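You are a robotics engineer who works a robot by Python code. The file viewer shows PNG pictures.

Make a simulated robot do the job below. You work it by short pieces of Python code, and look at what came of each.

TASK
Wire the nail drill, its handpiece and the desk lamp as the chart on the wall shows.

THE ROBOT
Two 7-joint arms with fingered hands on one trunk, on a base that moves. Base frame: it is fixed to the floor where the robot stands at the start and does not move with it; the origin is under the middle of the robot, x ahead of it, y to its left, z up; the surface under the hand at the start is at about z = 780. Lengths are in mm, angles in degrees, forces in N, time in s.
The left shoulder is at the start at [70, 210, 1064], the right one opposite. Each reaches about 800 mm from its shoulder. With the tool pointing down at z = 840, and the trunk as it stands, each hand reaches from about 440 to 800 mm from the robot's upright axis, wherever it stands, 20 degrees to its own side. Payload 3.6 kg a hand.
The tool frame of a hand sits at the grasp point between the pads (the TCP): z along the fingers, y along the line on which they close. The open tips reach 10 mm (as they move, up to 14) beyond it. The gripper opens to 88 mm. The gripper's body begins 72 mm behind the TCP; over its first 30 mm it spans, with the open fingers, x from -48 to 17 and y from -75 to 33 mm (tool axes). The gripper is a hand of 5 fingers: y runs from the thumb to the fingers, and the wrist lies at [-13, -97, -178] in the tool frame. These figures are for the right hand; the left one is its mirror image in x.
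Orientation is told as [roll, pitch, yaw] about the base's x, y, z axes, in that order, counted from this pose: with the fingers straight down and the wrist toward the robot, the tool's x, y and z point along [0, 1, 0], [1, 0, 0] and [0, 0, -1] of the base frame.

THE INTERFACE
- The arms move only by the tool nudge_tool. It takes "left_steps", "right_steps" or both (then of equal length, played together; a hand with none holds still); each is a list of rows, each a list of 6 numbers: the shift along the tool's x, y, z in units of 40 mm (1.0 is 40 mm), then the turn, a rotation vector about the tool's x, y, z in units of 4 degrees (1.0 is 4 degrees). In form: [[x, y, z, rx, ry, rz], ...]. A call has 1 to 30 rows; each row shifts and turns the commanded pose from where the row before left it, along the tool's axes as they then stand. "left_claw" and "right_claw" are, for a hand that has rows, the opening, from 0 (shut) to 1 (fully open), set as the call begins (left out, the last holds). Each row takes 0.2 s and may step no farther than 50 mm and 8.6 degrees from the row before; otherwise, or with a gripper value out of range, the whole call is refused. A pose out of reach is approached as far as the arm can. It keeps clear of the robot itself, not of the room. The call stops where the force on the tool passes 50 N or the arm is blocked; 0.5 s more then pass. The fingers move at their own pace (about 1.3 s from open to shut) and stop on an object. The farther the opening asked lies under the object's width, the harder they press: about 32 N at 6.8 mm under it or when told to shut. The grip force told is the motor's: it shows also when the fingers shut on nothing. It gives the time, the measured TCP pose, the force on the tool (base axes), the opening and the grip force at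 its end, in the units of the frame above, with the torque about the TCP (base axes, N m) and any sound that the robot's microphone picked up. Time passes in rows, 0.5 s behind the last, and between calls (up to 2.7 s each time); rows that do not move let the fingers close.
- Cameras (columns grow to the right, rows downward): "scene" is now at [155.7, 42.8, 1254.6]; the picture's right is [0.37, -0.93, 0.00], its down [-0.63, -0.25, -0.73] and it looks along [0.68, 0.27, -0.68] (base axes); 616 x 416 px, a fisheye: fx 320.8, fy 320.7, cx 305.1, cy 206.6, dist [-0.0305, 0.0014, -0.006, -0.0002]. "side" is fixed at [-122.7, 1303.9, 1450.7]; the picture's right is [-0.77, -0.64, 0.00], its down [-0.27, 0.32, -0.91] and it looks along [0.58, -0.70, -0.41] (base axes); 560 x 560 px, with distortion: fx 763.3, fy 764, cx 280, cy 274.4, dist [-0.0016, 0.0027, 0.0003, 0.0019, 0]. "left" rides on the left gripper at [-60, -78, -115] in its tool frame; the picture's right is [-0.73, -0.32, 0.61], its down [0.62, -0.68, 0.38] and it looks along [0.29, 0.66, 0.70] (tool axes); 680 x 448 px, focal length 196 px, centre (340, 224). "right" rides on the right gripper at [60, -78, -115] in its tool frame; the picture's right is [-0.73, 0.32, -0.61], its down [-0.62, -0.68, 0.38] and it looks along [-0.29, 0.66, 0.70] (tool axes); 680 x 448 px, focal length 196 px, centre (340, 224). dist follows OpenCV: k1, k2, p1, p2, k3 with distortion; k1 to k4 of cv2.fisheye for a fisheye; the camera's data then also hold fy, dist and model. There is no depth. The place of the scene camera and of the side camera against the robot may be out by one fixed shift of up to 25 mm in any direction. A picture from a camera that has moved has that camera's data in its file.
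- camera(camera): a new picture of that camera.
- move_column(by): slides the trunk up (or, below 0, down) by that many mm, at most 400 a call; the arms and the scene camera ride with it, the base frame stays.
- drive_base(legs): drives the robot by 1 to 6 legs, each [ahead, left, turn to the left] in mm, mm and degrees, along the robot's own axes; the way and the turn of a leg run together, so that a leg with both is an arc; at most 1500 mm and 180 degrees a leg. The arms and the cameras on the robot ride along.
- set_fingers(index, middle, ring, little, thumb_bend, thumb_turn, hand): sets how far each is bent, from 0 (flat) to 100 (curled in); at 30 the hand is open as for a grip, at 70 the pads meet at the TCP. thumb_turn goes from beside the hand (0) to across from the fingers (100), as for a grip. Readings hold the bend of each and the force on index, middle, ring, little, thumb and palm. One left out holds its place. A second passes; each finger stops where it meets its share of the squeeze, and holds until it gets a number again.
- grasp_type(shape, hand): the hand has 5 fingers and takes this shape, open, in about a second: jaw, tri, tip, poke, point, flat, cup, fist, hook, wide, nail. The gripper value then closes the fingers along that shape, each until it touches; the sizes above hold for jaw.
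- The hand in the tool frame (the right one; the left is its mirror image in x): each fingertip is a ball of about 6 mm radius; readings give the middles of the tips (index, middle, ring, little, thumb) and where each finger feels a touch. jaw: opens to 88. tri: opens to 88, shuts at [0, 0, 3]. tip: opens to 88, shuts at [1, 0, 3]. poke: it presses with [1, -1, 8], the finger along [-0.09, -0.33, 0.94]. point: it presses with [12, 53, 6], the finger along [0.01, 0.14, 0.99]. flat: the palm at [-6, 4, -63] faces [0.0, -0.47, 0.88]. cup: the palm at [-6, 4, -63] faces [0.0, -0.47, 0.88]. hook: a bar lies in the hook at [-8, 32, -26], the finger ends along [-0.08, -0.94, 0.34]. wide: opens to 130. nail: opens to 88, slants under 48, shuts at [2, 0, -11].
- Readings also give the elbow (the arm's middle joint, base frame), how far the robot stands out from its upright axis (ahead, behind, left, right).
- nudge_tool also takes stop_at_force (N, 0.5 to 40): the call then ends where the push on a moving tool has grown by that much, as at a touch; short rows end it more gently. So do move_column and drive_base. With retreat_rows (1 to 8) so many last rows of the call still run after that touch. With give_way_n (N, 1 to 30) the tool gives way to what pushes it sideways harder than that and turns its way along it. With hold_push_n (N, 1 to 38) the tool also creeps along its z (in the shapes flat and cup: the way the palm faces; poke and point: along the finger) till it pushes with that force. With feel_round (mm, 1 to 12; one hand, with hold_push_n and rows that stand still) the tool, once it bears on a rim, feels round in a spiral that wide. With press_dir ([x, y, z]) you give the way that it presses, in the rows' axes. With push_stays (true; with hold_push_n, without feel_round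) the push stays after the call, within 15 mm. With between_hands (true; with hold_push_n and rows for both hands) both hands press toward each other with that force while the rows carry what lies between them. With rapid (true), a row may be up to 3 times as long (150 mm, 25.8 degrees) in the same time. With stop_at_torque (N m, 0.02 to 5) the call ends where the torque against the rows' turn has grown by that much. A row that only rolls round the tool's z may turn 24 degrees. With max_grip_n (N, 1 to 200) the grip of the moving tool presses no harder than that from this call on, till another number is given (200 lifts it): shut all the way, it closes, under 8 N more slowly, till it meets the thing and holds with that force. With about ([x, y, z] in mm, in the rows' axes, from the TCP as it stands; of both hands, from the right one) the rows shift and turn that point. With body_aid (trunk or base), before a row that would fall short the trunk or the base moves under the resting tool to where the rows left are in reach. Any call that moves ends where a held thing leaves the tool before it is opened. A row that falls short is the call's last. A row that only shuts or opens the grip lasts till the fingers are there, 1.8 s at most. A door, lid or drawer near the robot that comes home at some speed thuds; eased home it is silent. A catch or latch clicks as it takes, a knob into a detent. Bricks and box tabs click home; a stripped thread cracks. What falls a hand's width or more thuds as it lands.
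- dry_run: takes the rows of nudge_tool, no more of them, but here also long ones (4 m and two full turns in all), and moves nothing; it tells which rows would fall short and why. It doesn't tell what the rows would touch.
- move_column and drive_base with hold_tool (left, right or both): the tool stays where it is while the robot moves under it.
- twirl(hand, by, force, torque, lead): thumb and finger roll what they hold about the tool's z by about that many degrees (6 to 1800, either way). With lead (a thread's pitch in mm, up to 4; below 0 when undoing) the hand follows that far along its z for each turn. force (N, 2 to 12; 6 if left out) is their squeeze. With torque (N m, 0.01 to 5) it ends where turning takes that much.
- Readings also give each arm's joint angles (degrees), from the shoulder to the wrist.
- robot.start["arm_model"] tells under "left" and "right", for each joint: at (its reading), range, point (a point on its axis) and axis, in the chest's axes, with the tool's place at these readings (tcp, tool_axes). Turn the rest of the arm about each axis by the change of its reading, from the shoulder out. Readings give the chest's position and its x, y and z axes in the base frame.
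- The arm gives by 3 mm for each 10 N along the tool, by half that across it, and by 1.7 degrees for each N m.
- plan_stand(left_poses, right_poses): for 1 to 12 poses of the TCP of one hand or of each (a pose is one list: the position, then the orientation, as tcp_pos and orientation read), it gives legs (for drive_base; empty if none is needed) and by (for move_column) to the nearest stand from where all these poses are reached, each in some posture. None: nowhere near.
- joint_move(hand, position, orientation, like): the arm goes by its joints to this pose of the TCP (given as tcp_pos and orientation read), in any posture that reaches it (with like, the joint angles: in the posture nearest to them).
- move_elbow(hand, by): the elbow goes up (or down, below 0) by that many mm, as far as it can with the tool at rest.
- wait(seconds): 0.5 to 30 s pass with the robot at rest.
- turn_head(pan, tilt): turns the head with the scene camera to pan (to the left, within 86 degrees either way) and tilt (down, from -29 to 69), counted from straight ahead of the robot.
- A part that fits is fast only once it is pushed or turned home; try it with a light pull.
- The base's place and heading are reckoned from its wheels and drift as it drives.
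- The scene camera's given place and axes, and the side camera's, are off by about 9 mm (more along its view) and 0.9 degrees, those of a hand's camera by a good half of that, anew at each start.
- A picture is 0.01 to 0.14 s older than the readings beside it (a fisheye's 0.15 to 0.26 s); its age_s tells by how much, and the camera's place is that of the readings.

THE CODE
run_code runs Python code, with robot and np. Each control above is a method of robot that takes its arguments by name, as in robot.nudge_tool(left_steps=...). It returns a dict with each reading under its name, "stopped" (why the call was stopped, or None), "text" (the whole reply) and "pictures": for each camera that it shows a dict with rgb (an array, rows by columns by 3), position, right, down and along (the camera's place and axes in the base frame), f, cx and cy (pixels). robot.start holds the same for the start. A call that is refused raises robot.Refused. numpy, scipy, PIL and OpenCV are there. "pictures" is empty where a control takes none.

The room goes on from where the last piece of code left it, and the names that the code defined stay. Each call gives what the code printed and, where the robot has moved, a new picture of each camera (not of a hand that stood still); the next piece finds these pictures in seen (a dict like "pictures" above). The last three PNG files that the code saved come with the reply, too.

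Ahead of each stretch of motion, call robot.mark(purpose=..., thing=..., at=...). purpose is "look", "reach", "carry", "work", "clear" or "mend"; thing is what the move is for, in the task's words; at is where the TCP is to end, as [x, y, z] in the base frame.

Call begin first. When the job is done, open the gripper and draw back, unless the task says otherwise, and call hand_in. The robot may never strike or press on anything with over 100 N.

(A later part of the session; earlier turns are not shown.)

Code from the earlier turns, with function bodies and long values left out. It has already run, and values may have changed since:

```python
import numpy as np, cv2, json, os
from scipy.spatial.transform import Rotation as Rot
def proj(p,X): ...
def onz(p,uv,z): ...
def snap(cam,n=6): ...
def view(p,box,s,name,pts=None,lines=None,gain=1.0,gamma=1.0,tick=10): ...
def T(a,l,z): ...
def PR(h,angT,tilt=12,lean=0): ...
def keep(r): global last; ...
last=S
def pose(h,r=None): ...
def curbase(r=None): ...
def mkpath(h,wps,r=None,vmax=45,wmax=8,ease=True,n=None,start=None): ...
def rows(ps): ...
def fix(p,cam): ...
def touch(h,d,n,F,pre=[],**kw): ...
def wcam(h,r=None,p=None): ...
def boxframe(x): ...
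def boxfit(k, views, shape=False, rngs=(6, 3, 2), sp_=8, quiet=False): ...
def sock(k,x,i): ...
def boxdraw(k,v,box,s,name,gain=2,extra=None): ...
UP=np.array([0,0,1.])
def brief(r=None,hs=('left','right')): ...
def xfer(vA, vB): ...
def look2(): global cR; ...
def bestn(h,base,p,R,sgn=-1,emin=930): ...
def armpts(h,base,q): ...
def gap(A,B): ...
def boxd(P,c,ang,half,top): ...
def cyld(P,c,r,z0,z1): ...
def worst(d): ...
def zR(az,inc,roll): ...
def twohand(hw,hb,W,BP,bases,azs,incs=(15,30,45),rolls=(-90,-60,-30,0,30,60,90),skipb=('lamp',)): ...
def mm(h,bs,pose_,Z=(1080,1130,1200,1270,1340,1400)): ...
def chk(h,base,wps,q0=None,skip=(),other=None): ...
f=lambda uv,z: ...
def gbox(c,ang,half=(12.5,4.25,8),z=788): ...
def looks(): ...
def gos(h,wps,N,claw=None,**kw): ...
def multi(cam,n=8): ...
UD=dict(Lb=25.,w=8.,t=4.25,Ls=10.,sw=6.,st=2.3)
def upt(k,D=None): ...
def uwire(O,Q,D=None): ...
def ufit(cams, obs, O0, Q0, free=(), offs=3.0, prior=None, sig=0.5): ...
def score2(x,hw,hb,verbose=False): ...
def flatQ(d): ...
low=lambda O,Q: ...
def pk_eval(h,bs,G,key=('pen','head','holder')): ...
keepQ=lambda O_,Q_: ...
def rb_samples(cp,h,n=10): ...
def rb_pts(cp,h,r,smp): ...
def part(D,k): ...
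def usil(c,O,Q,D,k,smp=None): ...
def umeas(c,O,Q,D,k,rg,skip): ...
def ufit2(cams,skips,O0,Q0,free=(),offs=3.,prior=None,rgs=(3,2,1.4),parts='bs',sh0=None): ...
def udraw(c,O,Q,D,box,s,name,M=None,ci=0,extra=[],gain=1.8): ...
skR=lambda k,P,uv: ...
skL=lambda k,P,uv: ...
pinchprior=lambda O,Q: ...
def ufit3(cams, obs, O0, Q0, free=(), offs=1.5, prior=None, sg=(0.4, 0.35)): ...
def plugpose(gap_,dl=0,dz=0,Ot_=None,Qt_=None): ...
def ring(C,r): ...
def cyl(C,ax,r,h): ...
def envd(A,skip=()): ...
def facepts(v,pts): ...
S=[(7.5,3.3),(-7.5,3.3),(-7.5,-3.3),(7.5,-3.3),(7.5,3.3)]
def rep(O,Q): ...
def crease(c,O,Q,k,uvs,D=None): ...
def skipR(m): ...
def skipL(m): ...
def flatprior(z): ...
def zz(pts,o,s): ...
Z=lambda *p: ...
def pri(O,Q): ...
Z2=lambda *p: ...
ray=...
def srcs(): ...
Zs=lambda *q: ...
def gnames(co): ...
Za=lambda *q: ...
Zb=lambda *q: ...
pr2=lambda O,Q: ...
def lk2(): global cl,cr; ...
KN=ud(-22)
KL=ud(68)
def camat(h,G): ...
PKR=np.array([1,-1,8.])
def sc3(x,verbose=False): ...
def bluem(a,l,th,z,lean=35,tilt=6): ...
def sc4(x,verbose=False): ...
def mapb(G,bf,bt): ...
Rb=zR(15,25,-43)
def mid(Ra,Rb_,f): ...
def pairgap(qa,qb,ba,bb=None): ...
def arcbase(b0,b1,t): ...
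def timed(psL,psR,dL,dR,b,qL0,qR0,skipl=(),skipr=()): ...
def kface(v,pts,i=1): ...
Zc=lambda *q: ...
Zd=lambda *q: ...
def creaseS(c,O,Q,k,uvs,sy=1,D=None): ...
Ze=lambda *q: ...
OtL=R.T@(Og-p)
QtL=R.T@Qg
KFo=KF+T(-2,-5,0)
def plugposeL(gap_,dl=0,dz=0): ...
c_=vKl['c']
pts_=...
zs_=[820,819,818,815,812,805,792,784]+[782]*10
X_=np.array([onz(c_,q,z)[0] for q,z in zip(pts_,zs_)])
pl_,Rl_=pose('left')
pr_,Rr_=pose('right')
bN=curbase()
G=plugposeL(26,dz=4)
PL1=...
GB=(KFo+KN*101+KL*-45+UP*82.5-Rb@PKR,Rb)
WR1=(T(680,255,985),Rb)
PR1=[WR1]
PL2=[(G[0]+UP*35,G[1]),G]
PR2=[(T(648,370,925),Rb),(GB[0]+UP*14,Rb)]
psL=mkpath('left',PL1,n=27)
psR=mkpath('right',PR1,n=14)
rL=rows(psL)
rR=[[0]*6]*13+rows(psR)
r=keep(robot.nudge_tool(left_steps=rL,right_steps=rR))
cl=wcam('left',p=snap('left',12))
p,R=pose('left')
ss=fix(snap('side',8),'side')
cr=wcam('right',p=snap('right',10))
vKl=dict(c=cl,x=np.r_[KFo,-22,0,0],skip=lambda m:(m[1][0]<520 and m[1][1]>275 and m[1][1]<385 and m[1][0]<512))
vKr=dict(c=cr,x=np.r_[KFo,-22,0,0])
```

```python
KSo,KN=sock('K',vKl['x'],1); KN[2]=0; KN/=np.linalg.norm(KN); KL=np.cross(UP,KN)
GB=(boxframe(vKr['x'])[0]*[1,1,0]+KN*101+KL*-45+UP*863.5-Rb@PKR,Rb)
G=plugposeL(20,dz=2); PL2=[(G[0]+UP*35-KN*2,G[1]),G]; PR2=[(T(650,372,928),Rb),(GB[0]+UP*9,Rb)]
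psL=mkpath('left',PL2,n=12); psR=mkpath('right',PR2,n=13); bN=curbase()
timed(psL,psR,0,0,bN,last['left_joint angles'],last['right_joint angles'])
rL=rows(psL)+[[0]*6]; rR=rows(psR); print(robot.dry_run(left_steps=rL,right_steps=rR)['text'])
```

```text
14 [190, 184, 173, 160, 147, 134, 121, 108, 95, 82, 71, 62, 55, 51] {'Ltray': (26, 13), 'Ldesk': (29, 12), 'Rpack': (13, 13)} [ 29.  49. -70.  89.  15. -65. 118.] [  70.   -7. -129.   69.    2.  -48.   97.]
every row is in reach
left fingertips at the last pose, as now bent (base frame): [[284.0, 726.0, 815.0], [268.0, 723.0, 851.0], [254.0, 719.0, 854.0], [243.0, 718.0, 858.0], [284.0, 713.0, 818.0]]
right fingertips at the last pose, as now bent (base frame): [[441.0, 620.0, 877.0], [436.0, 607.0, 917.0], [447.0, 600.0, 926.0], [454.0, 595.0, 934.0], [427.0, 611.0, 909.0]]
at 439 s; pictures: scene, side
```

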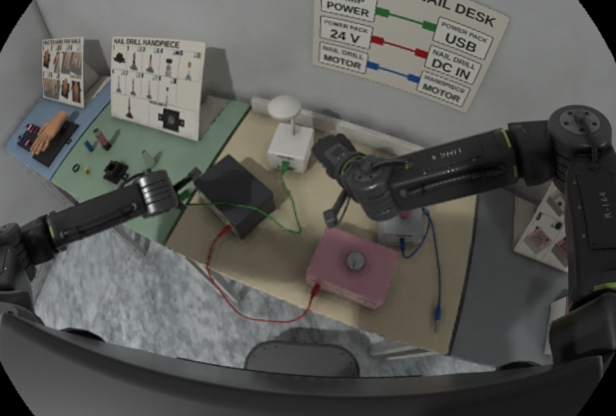

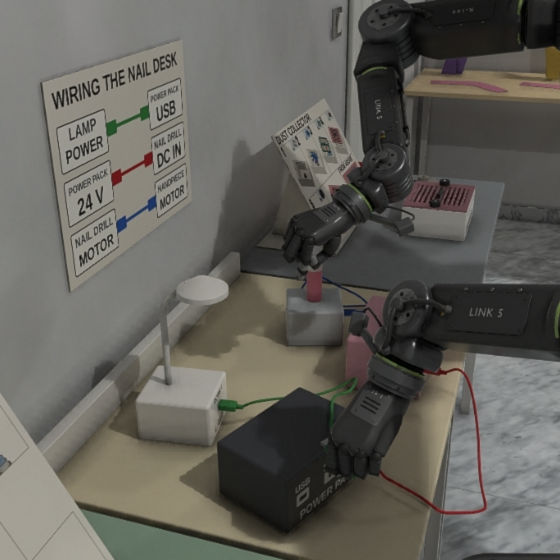

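```python
r=keep(robot.nudge_tool(left_steps=rL,right_steps=rR)); brief(r); print(r.get('left_touch'))
cl=wcam('left',p=snap('left',12)); cr=wcam('right',p=snap('right',12)); p,R=pose('left'); udraw(cl,p+R@OtL,R@QtL,UD,(305,185,445,305),8,'a.png')
view(cr,(120,30,340,230),5,'b.png',gain=1.8,gamma=.85)
```

```text
t 443.1 stopped: None base [123.4, 181.3, 39.3] chest [126.7, 186.9, 1327.8]
left T [530.4 565.2 805.1] ori [-8.1, 5.8, 95.5] F [0.4, 0.1, 0.5] M [0.01, 0.04, -0.03] open 0.1 grip 2.8 
    q [31.0, 49.8, -72.7, 89.3, 15.3, -64.8, 119.9] ff [2.2, 0.0, 0.0, 0.1, 1.8, 0.0]
right T [642.7 410.7 879.4] ori [-17.8, -18.1, 82.8] F [0.4, 0.3, -0.5] M [0.01, 0.02, 0.02] open 0.0 grip 0.2 
    q [62.2, -2.2, -116.3, 69.6, -3.4, -48.3, 84.4] ff [0.0, 0.0, 0.0, 0.0, 0.0, 0.0]
[[-2.2, 0.6, -12.5], None, None, None, [-3.6, -5.9, -13.3]]
at 443 s; pictures: scene, right, left, side, a.png, b.png
```

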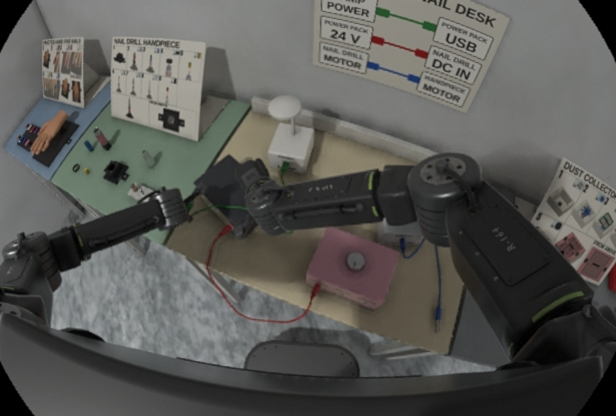

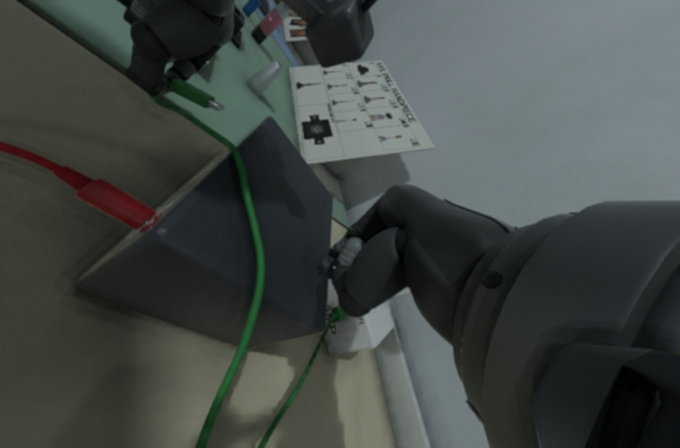

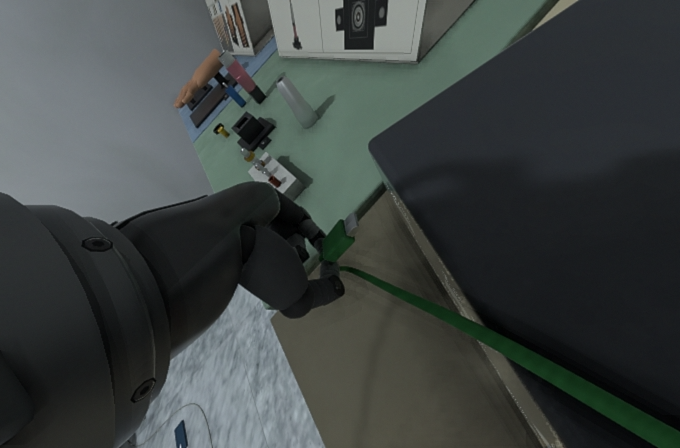

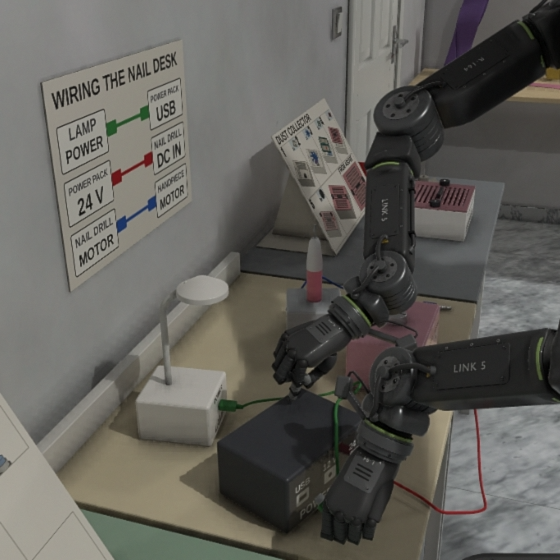

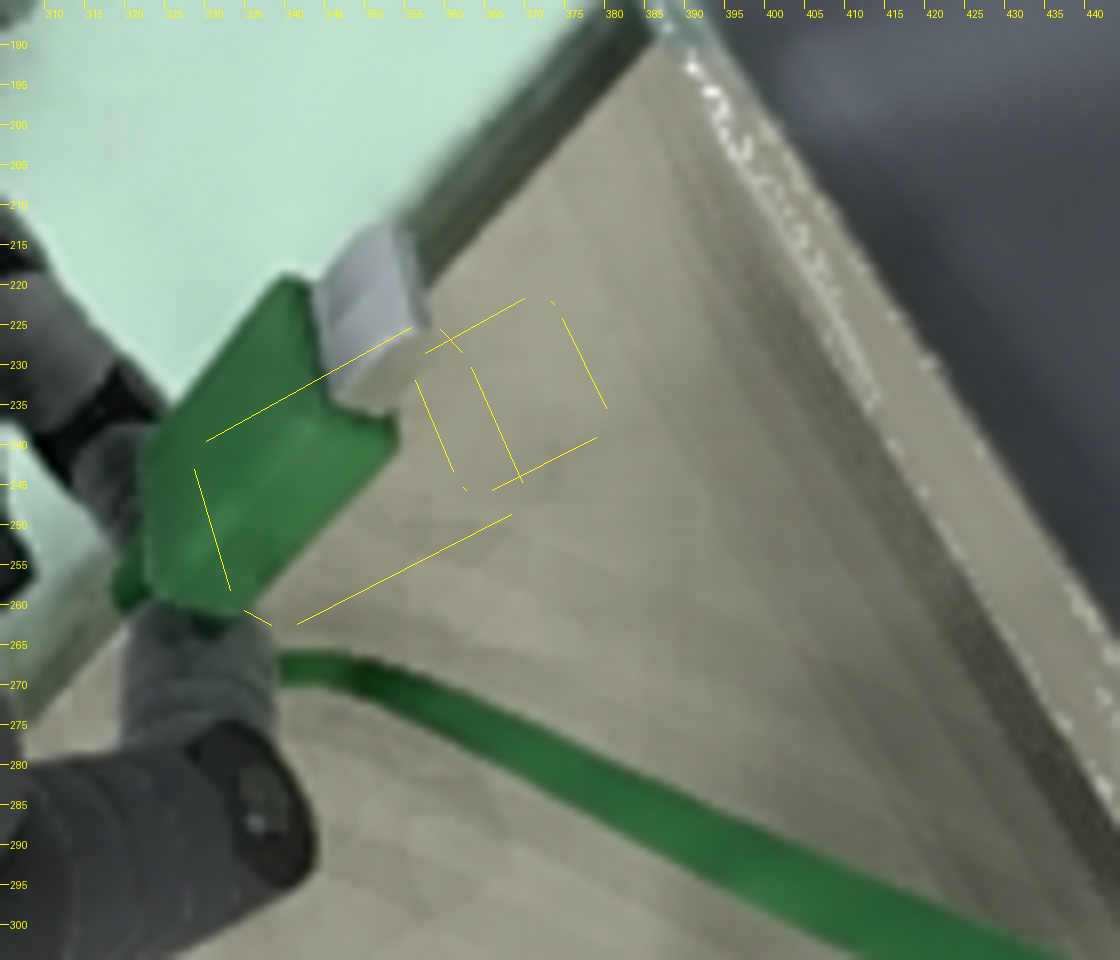

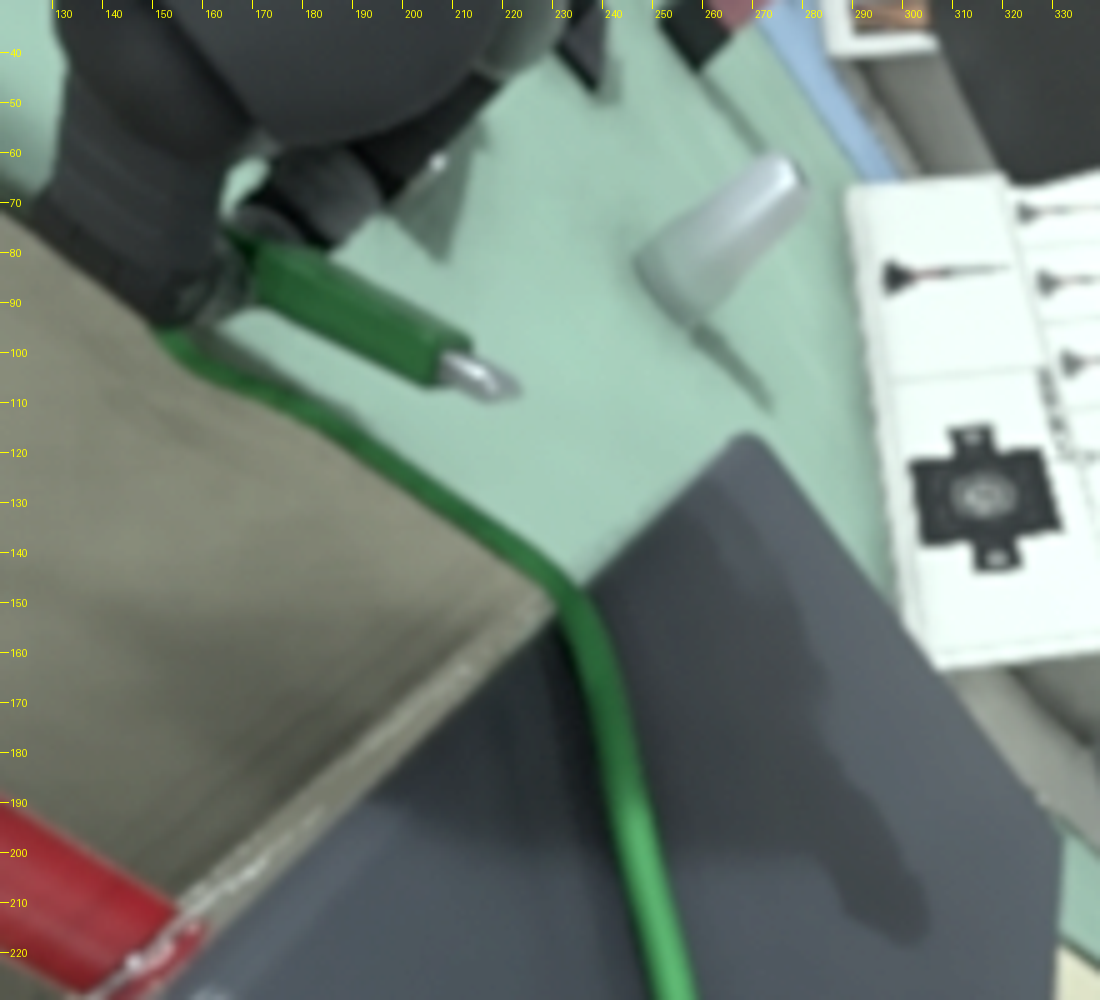

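```python
cl=wcam('left',p=snap('left',16)); cr=wcam('right',p=snap('right',20))
def skKl(m): u,v=m[1]; return (u>470 and v>320)
def skKr(m): u,v=m[1]; return (u>312 and v>225) or (225<u<262 and (v>330 or 140<v<158)) or (130<u<165 and 205<v<240)
vKl=dict(c=cl,x=vKl['x'].copy(),skip=skKl); vKr=dict(c=cr,x=vKr['x'].copy(),skip=skKr); boxfit('K',[vKl,vKr],rngs=(5,3,2,1.5),sp_=4)
boxdraw('K',vKr,(60,60,360,370),3.3,'c.png',gain=1.8,extra=[kface(vKr,S)])
view(cl,(312,205,367,272),16,'a.png',gain=2.2,gamma=.9,tick=5); view(cr,(150,65,235,125),13,'b.png',gain=2.2,gamma=.9,tick=5)
```

```text
view 0 n 33 [562.8  487.74 781.32] [-22.82  -0.01  -0.37] sd [0.38 3.51 2.77 0.45]
 view 1 n 52 [567.56 489.38 779.34] [-22.31   0.02   0.23] sd [0.15 0.4  0.58 0.14]
at 443 s; pictures: c.png, a.png, b.png
```

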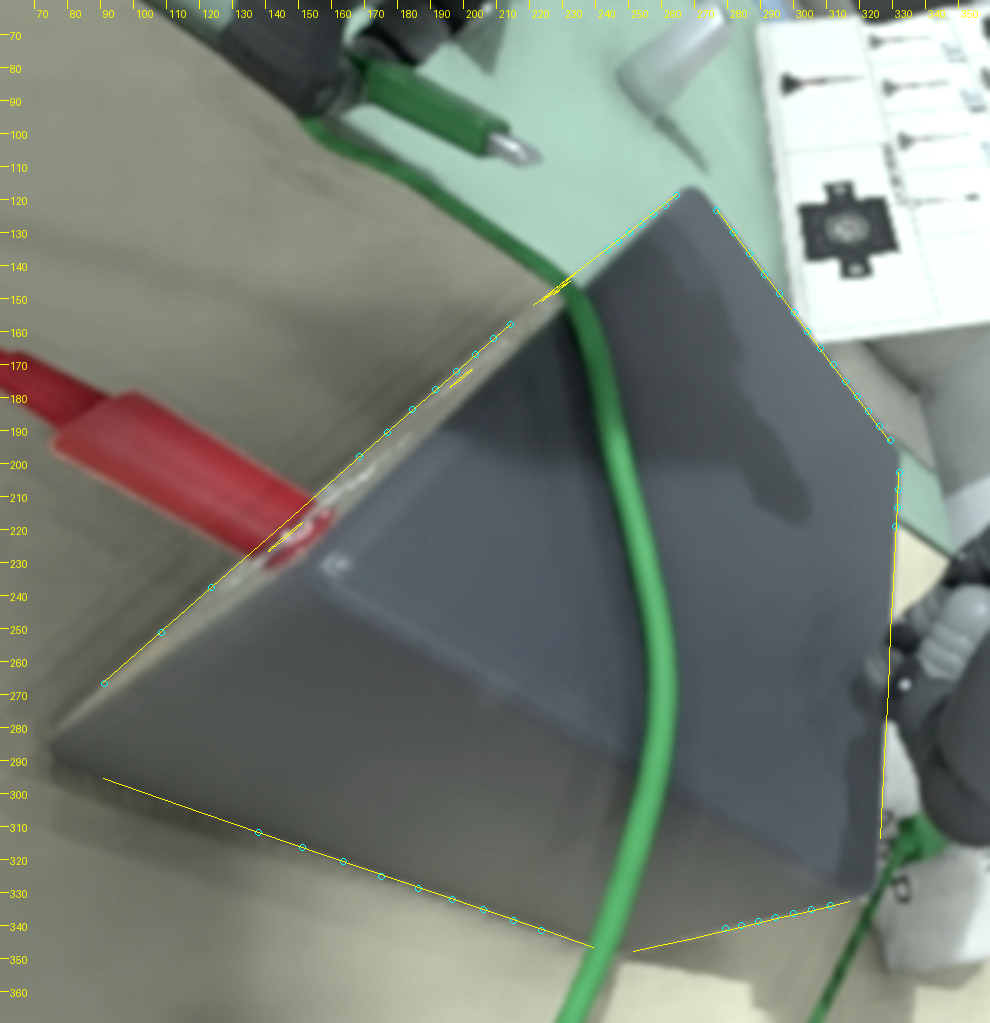

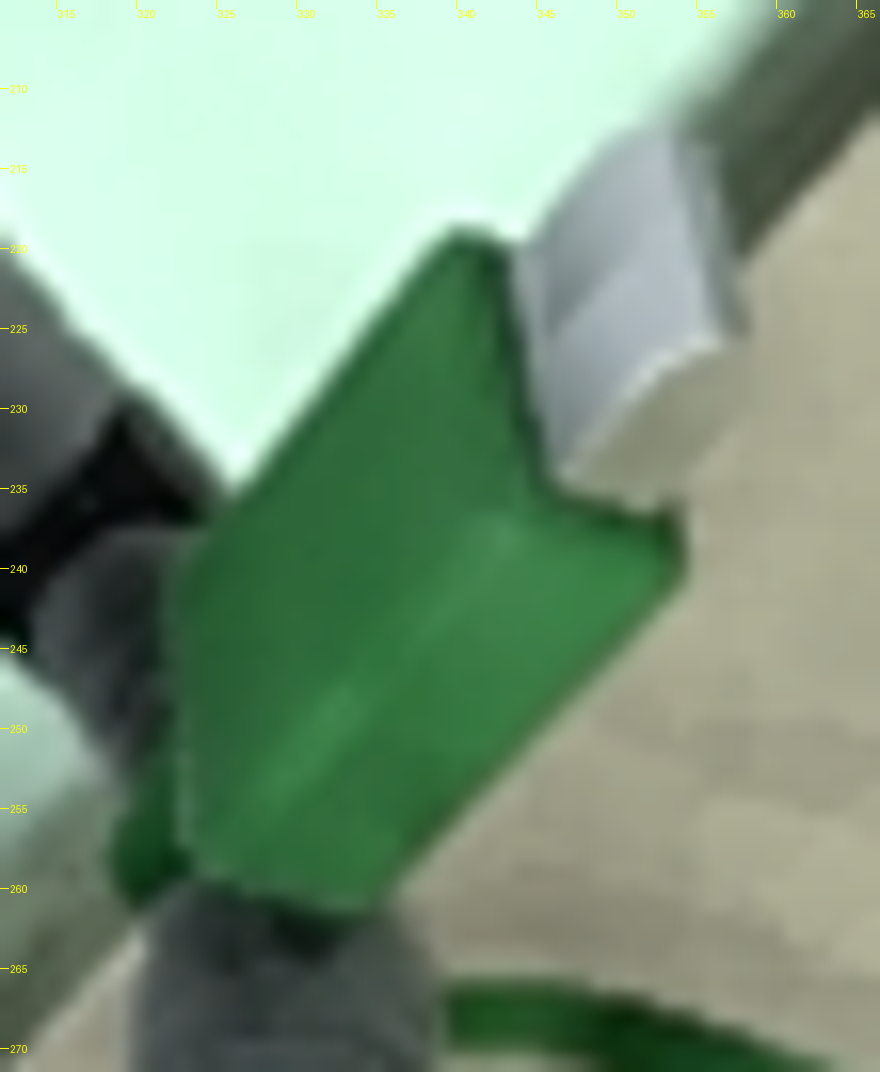

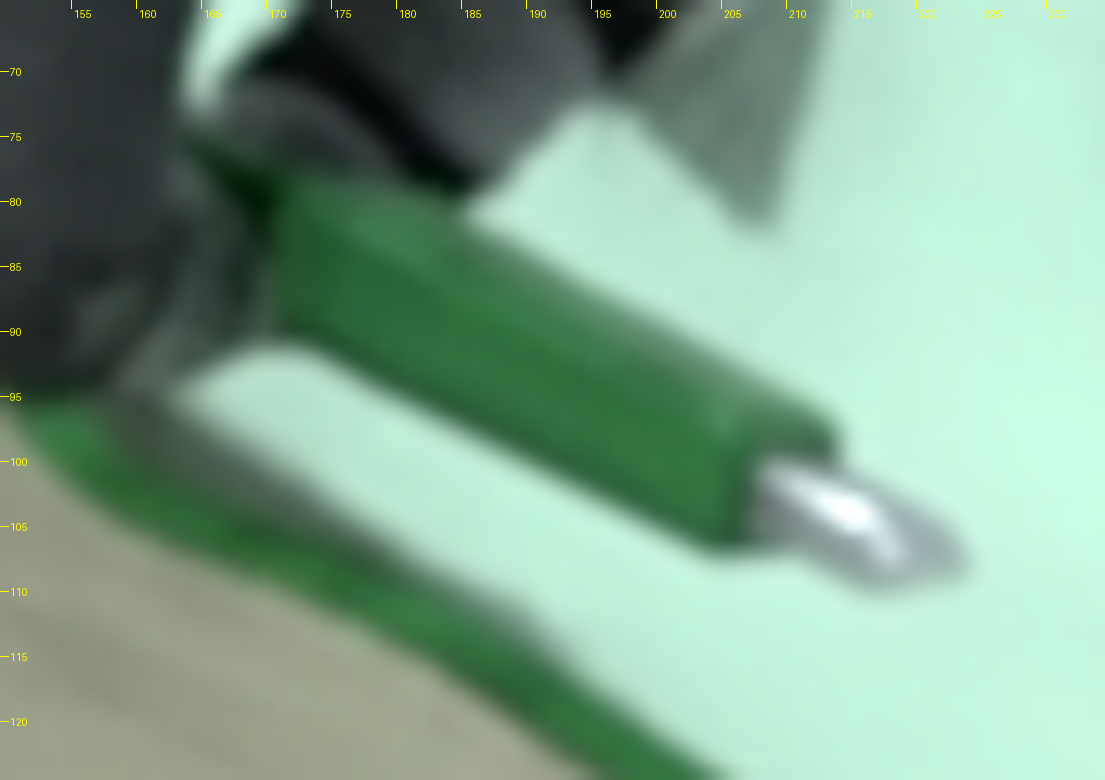

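```python
vKl['x'][:3]=vKl['x'][:3]; crx=xfer(vKl,vKr); p,R=pose('left')
Zf=lambda *q:zz(q,(312,205),16); Zg=lambda *q:zz(q,(150,65),13)
of=[(0,'b',(0,1,1),Zf((245,485),(430,250))),(0,'b',(0,-1,-1),Zf((410,880),(670,605))),(0,'b',(1,-1,1),Zf((172,620),(188,820))),(0,'b',(2,-1,-1),Zf((240,890),(330,912))),(0,'s',(0,1,1),Zf((545,205),(610,140))),(0,'b',(1,1,-1),Zf((685,530))),(0,'s',(1,1,-1),Zf((722,190),(748,300))),
(1,'b',(0,1,1),Zg((490,218),(800,395))),(1,'b',(0,-1,-1),Zg((340,368),(690,550))),(1,'s',(0,1,1),Zg((870,482),(945,520))),(1,'s',(0,-1,-1),Zg((805,562),(855,592))),(1,'s',(1,1,-1),Zg((900,597),(950,584))),(1,'b',(2,1,1),Zg((840,445))),(1,'b',(1,-1,1),Zg((330,175),(420,187)))]
Q0_=R@QtL@Rot.from_rotvec([0,np.radians(-30),0]).as_matrix(); O0_=p+R@np.array([-3.9,-4.6,-15.8])+Q0_[:,0]*30
Og,Qg,Dg,sh=ufit3([cl,crx],of,O0_,Q0_,offs=2,prior=lambda O,Q:np.r_[creaseS(cl,O,Q,'b',Zf((250,800),(490,545)),-1)/.8,creaseS(cl,O,Q,'s',Zf((580,460),(660,372)),-1)/.6])
def repK(O,Q):
    tip=O+Q[:,0]*UD['Ls']-KSo; rl=O-Q[:,0]*30-KSo; print('tip: gap %.1f left %.1f up %.1f | yaw %.1f pitch %.1f roll %.1f | relief gap %.1f left %.1f up %.1f'%(-tip@KN,tip@KL,tip[2],np.degrees(np.arctan2(Q[:,0]@KL,Q[:,0]@KN)),np.degrees(np.arcsin(Q[2,0])),np.degrees(np.arcsin(Q[2,1])),-rl@KN,rl@KL,rl[2]))
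KSo=sock('K',vKl['x'],1)[0]; repK(Og,Qg); print((R.T@(Og-p)).round(1),(R.T@Qg).round(2),'relief mid',(R.T@(Og-Qg[:,0]*30-p)).round(1))
udraw(cl,Og,Qg,UD,(312,205,367,272),16,'a.png'); udraw(crx,Og+sh[1],Qg,UD,(150,65,235,125),13,'b.png')
```

```text
front T [554.4 554.1 836.5] dir -20.3 pitch 28.2 roll -10.4 {} shift [[-0.8 -1.9 -0.4]] sd [0.3 0.8 1.1] sd roll,pitch,yaw [0.9 0.5 1.2]
   res [[-0.0, 0.1], [0.5, 0.7], [0.6, -0.1], [0.2, -0.3], [-0.9, 0.6], [0.6], [0.1, -0.9], [-1.0, 0.0], [0.8, 0.4], [0.8, 0.2], [-0.1, 0.6], [-0.3, -0.9], [1.6], [-0.7, -0.0]]
tip: gap 25.2 left 2.9 up 21.0 | yaw 2.0 pitch 28.2 roll -10.4 | relief gap 59.6 left 1.7 up 2.5
[-30.2  -7.1 -26.9] [[-0.94 -0.15  0.32]
 [-0.11  0.98  0.15]
 [-0.34  0.1  -0.94]] relief mid [ -2.1  -3.8 -16.8]
at 443 s; pictures: a.png, b.png
```

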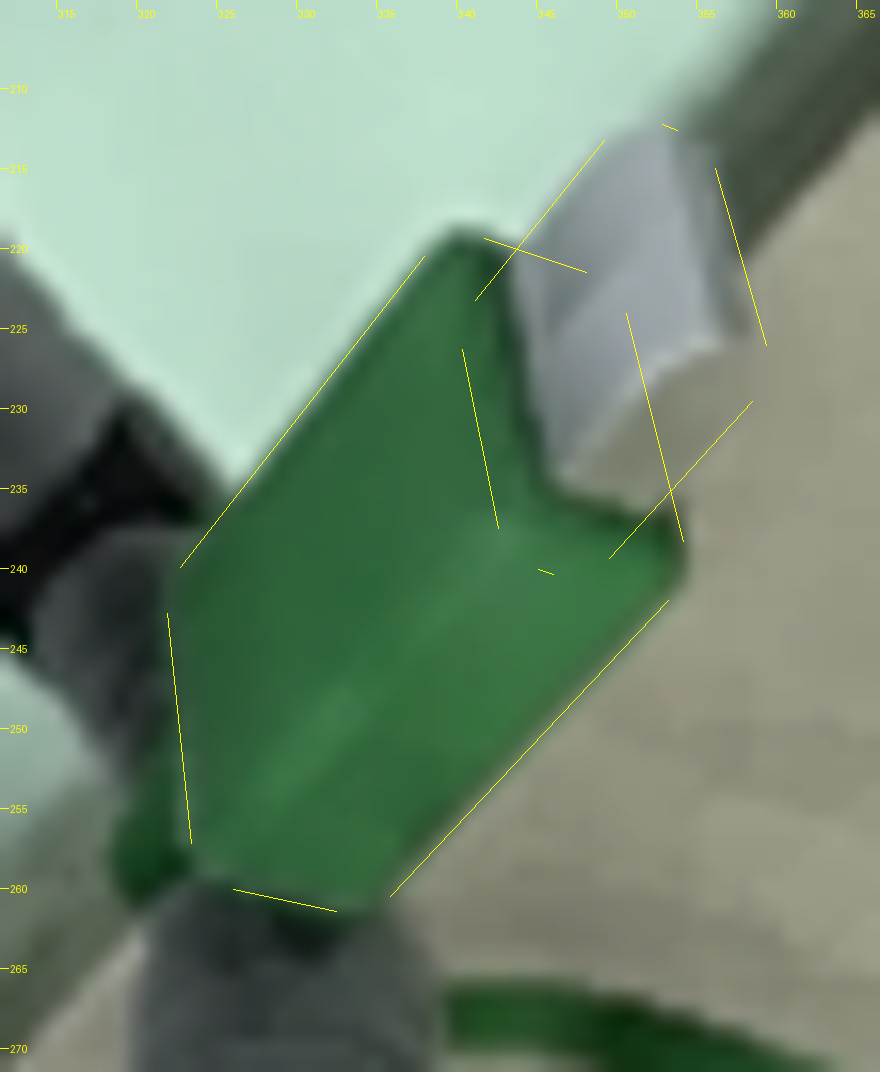

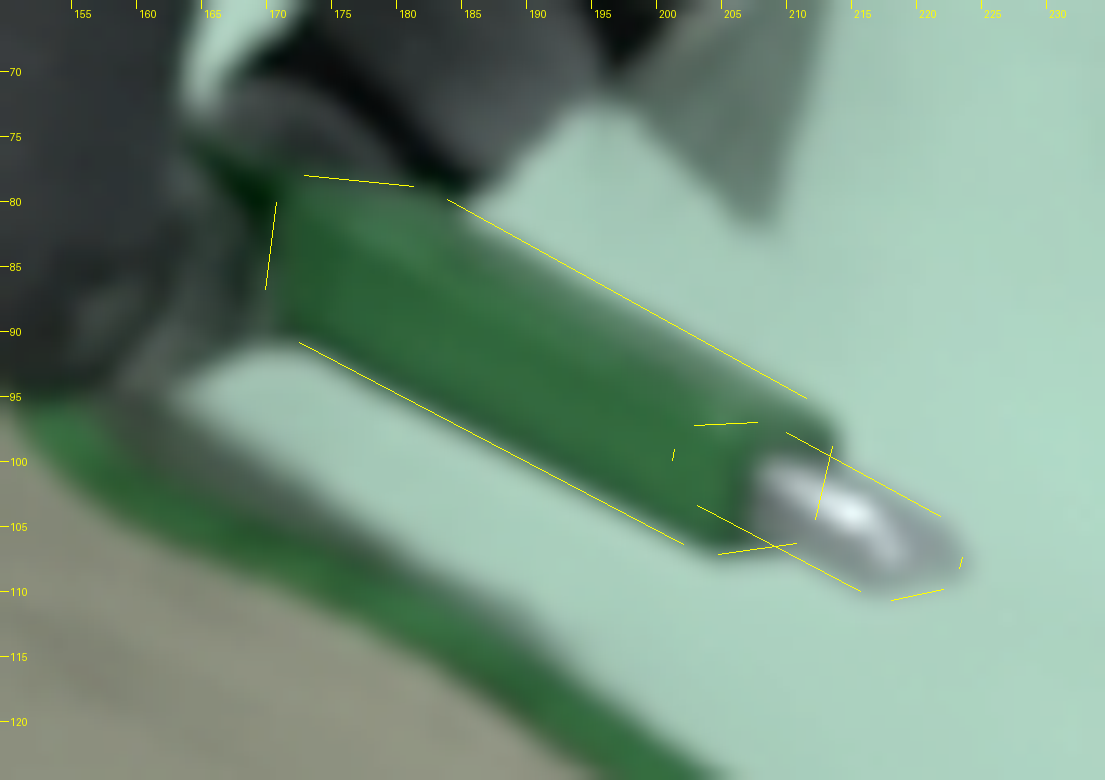

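```python
OtL=R.T@(Og-p); QtL=R.T@Qg
r=gos('left',[(p+KN*16-KL*2.5,R)],5); print(r.get('left_touch'))
def lk3(bl=(305,195,395,285),br=(150,65,270,175)):
    global cl,cr,crx
    cl=wcam('left',p=snap('left',12)); cr=wcam('right',p=snap('right',16)); p,R=pose('left'); crx=dict(crx); crx['rgb']=cr['rgb']
    udraw(cl,p+R@OtL,R@QtL,UD,bl,11,'a.png',gain=2); udraw(crx,p+R@OtL+sh[1],R@QtL,UD,br,9,'b.png',gain=2)
lk3()
```

```text
t 444.4 stopped: None base [123.4, 181.3, 39.3] chest [126.7, 187.0, 1327.8]
left T [544.  557.3 804.7] ori [-8.1, 5.8, 95.5] F [-0.1, 0.4, -0.5] M [0.0, -0.01, -0.01] open 0.1 grip 3.4 
    q [32.0, 47.3, -72.4, 87.3, 15.5, -65.8, 119.0] ff [2.1, 0.0, 0.0, 0.0, 2.0, 0.0]
[[-2.6, -0.6, -13.5], None, None, None, [-2.4, -7.2, -14.9]]
at 444 s; pictures: scene, left, side, a.png, b.png
```

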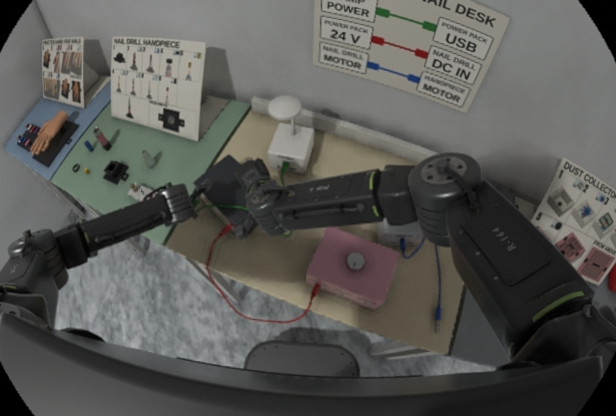

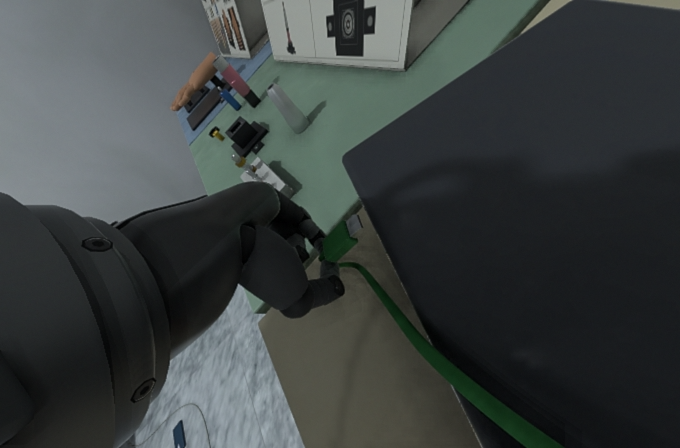

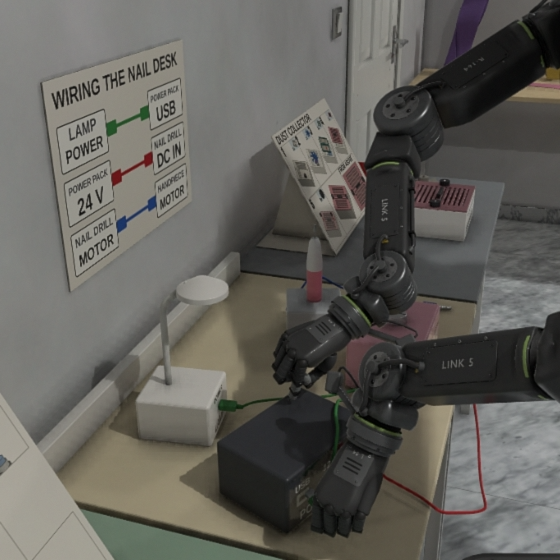

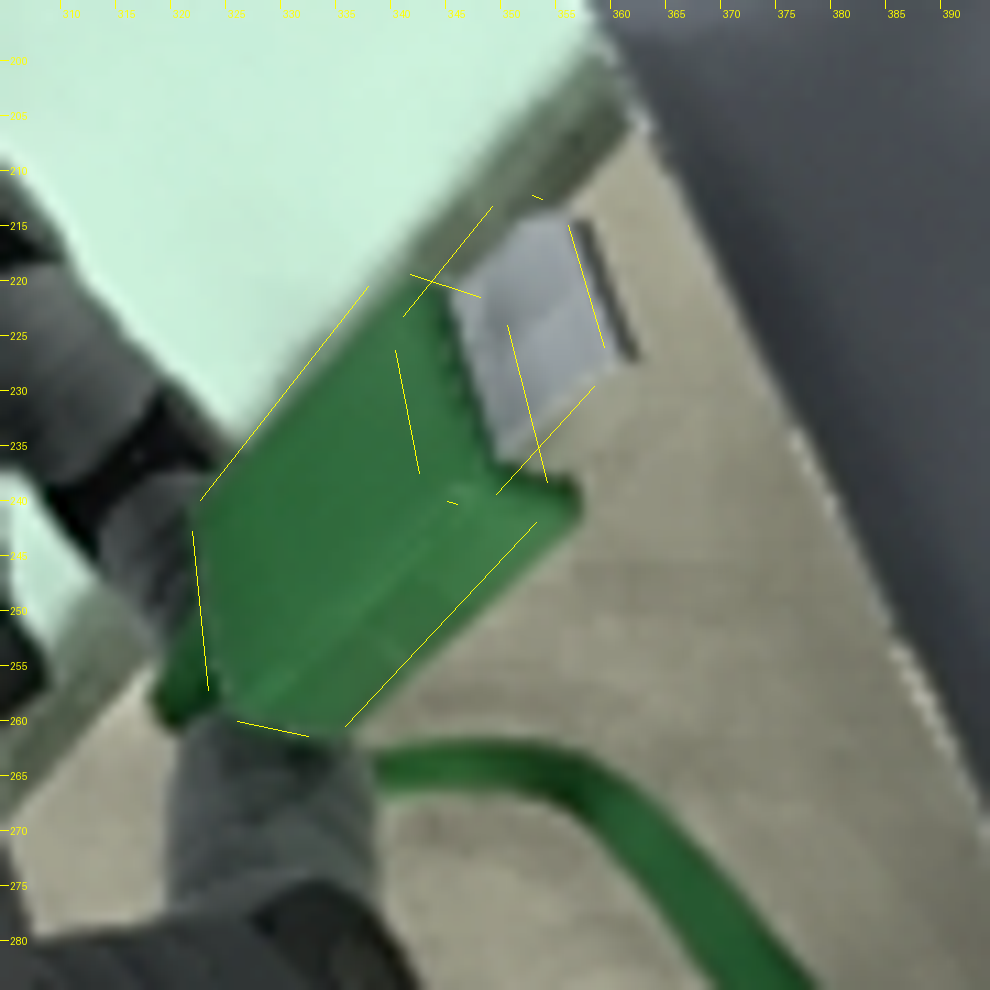

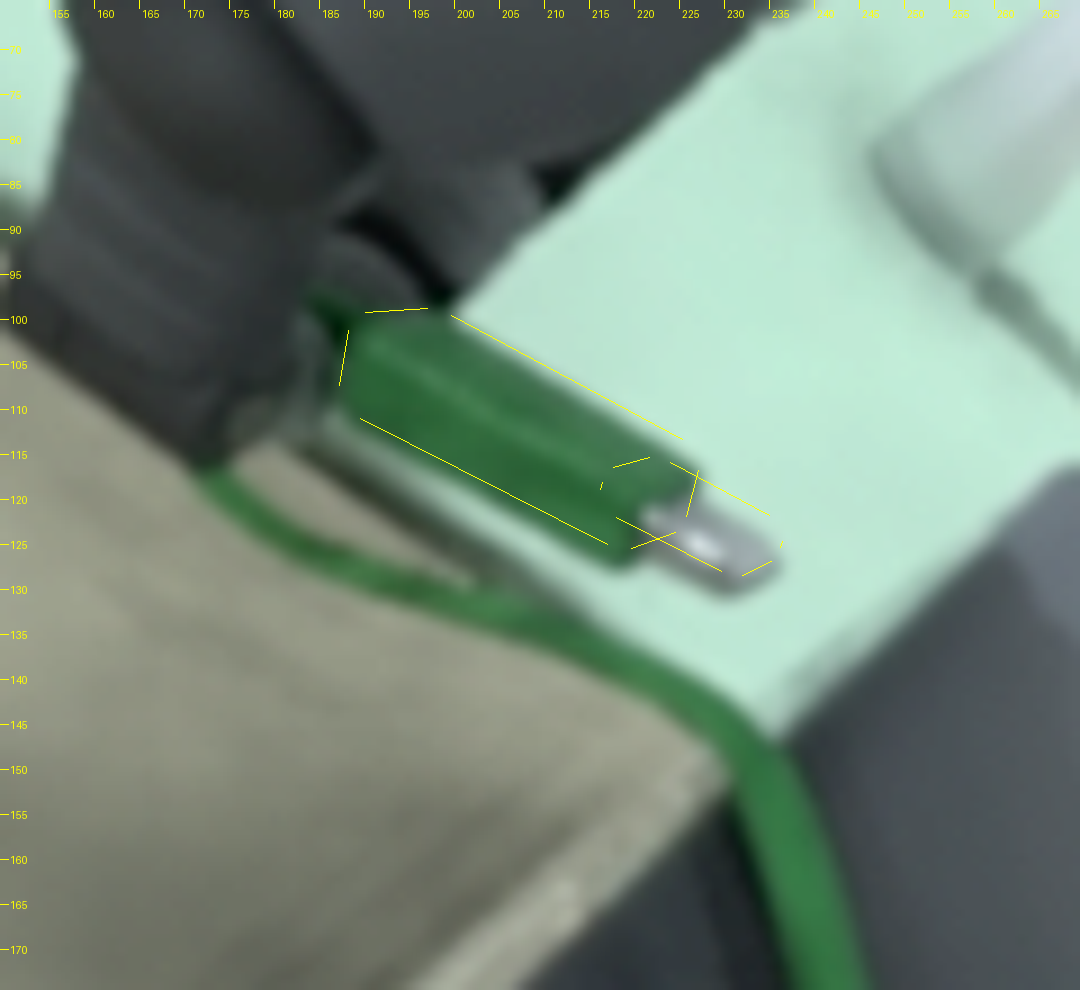

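```python
p,R=pose('left'); Zh=lambda *q:zz(q,(305,195),11); Zi=lambda *q:zz(q,(150,65),9)
vKl2=dict(c=cl,x=vKl['x'].copy(),skip=lambda m:(m[1][0]>430 and m[1][1]>340)); boxfit('K',[vKl2],rngs=(4,2,1.5),sp_=1.0)
crx=xfer(vKl2,vKr); crx['rgb']=cr['rgb']; KSo=sock('K',vKl2['x'],1)[0]
of=[(0,'b',(0,1,1),Zh((230,470),(390,295))),(0,'b',(0,-1,-1),Zh((390,705),(555,535))),(0,'b',(1,-1,1),Zh((195,540),(215,660))),(0,'b',(2,-1,-1),Zh((250,725),(320,740))),(0,'s',(0,1,1),Zh((465,272),(505,235))),(0,'b',(1,1,-1),Zh((580,490))),(0,'s',(1,1,-1),Zh((597,235),(635,340))),
(1,'b',(0,1,1),Zi((470,330),(670,450))),(1,'b',(0,-1,-1),Zi((370,445),(590,562))),(1,'s',(0,1,1),Zi((715,505),(760,535))),(1,'s',(0,-1,-1),Zi((660,570),(710,595))),(1,'s',(1,1,-1),Zi((745,595),(775,577))),(1,'b',(1,-1,1),Zi((375,320),(425,307)))]
Og,Qg,Dg,sh=ufit3([cl,crx],of,p+R@OtL,R@QtL,offs=2,prior=lambda O,Q:np.r_[creaseS(cl,O,Q,'b',Zh((270,680),(440,510)),-1)/.8,creaseS(cl,O,Q,'s',Zh((520,440),(590,385)),-1)/.6])
repK(Og,Qg); print((R.T@(Og-p)).round(1),(R.T@Qg).round(2),'relief mid',(R.T@(Og-Qg[:,0]*30-p)).round(1)); print(last['left_fingertips'])
OtL=R.T@(Og-p); QtL=R.T@Qg
# cord: points in the left view, matched to the curve in the right view
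cv_=np.array(Zi((205,475),(250,520),(300,562),(370,588),(450,603),(540,625),(620,662),(700,705),(760,755),(795,820)))
cv_=np.array([np.interp(np.linspace(0,9,200),np.arange(10),cv_[:,i]) for i in(0,1)]).T; c2=dict(crx); c2['position']=crx['position']-sh[1]
for uv_ in Zh((385,772),(470,765),(560,775),(640,830),(740,960))+[(400,318),(440,362)]:
    X_=cl['position']+np.linspace(60,200,400)[:,None]*ray(cl,uv_)[0]; d_=np.linalg.norm(proj(c2,X_)[:,None]-cv_[None],axis=2).min(1); X_=X_[d_.argmin()]-KSo; print(np.round(uv_),'gap %.0f left %.0f up %.0f'%(-X_@KN,X_@KL,X_[2]),d_.min().round(1))
ss=fix(snap('side',8),'side'); view(ss,(280,440,390,550),9,'c.png',gain=1.8,tick=10)
```

```text
view 0 n 23 [563.26 487.01 781.31] [-22.11   0.08  -0.  ] sd [0.23 0.57 0.54 0.2 ]
front T [568.7 545.5 834.7] dir -20.4 pitch 24.6 roll -6.7 {} shift [[-0.5 -4.5  0.4]] sd [0.3 0.8 1.2] sd roll,pitch,yaw [0.9 0.9 1.1]
   res [[-0.3, 0.6], [1.0, -1.0], [0.3, -0.5], [0.5, 0.0], [-0.7, 0.3], [0.4], [0.1, -0.6], [-0.1, 0.2], [1.6, -0.1], [-0.4, 0.5], [0.0, -0.9], [0.2, 0.7], [-0.1, -0.9]]
tip: gap 8.8 left 0.9 up 18.6 | yaw 1.9 pitch 24.6 roll -6.7 | relief gap 44.3 left -0.3 up 2.3
[-30.9  -7.4 -25.3] [[-0.96 -0.12  0.27]
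 [-0.11  0.99  0.06]
 [-0.28  0.03 -0.96]] relief mid [ -2.2  -4.2 -17. ]
[[-3.0, 3.1, -9.6], [6.8, -2.8, -45.1], [20.4, -5.0, -50.8], [30.9, -6.2, -57.5], [-2.3, -9.7, -11.5]]
[340. 265.] gap 42 left -3 up -15 1.7
[347. 264.] gap 36 left -6 up -15 0.0
[355. 265.] gap 28 left -13 up -7 0.1
[363. 270.] gap 20 left -24 up 8 0.1
[372. 282.] gap 15 left -36 up 22 0.1
[400 318] gap 6 left -56 up 40 0.2
[440 362] gap -1 left -69 up 50 0.2
at 444 s; pictures: c.png
```

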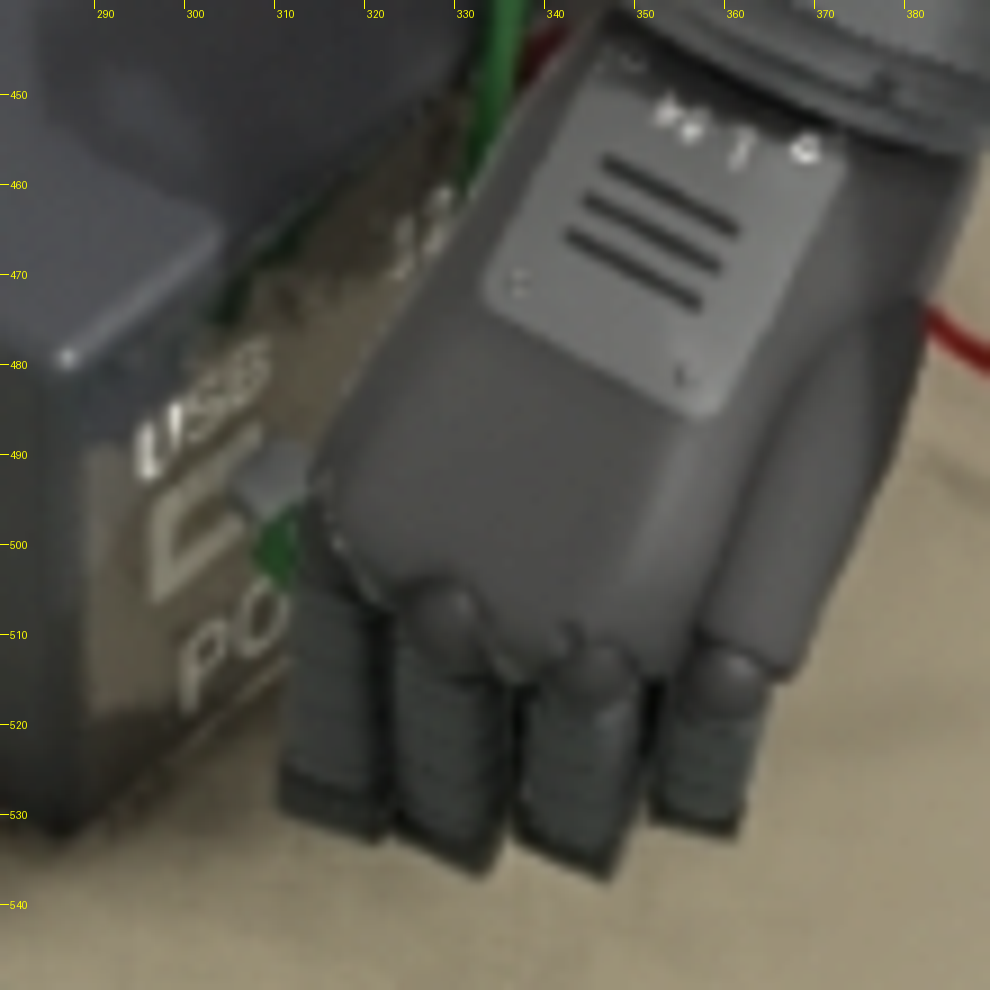

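```python
robot.mark(purpose='work',thing='steady the power pack',at=GB[0].round().tolist())
r=touch('right',[0,0,-16],8,3.0); print(r.get('right_touch'))
pr_,Rr_=pose('right'); pd=Rr_.T@(-UP-KN*0.08); pd/=np.linalg.norm(pd)
r=keep(robot.nudge_tool(right_steps=[[0]*6]*6,hold_push_n=18,press_dir=pd.tolist(),push_stays=True)); brief(r); print(r.get('right_touch'),r.get('left_touch'))
```

```text
t 446.2 stopped: stopped in row 6 (right hand): the force on the tool changed by as much as was asked; the commanded pose now lies on the row's line, as far along as the tool got base [123.4, 181.3, 39.3] chest [126.9, 187.1, 1329.7]
right T [642.2 412.7 875.3] ori [-17.8, -18.1, 82.8] F [-0.2, -0.6, 1.0] M [0.02, -0.04, 0.02] open 0.0 grip 0.0 
    q [56.9, -1.0, -109.3, 67.7, -6.8, -46.9, 78.2] ff [0.6, 0.0, 0.1, 0.0, 0.0, 0.0]
[[4.1, 2.3, 8.5], None, None, None, None]
t 447.7 stopped: None base [123.4, 181.3, 39.3] chest [126.9, 185.5, 1329.8]
left T [544.  557.  804.7] ori [-8.1, 5.7, 95.5] F [0.3, 0.2, -1.1] M [0.0, 0.04, 0.02] open 0.1 grip 3.4 
    q [32.0, 47.0, -72.5, 86.7, 15.6, -65.5, 118.9] ff [2.0, 0.0, 0.1, 0.1, 2.0, 0.0]
right T [642.2 414.8 872.9] ori [-17.9, -18.5, 82.8] F [2.9, -0.6, 17.5] M [0.14, -0.07, 0.01] open 0.0 grip 0.1 
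    q [56.3, -1.2, -109.0, 66.6, -8.0, -46.4, 78.6] ff [16.9, 0.0, 0.1, 0.1, 0.0, 0.1]
[[3.5, 5.5, 9.6], None, None, None, None] [[-3.5, 0.2, -13.4], None, None, None, [-2.6, -6.3, -13.9]]
at 448 s; pictures: scene, right, side
```

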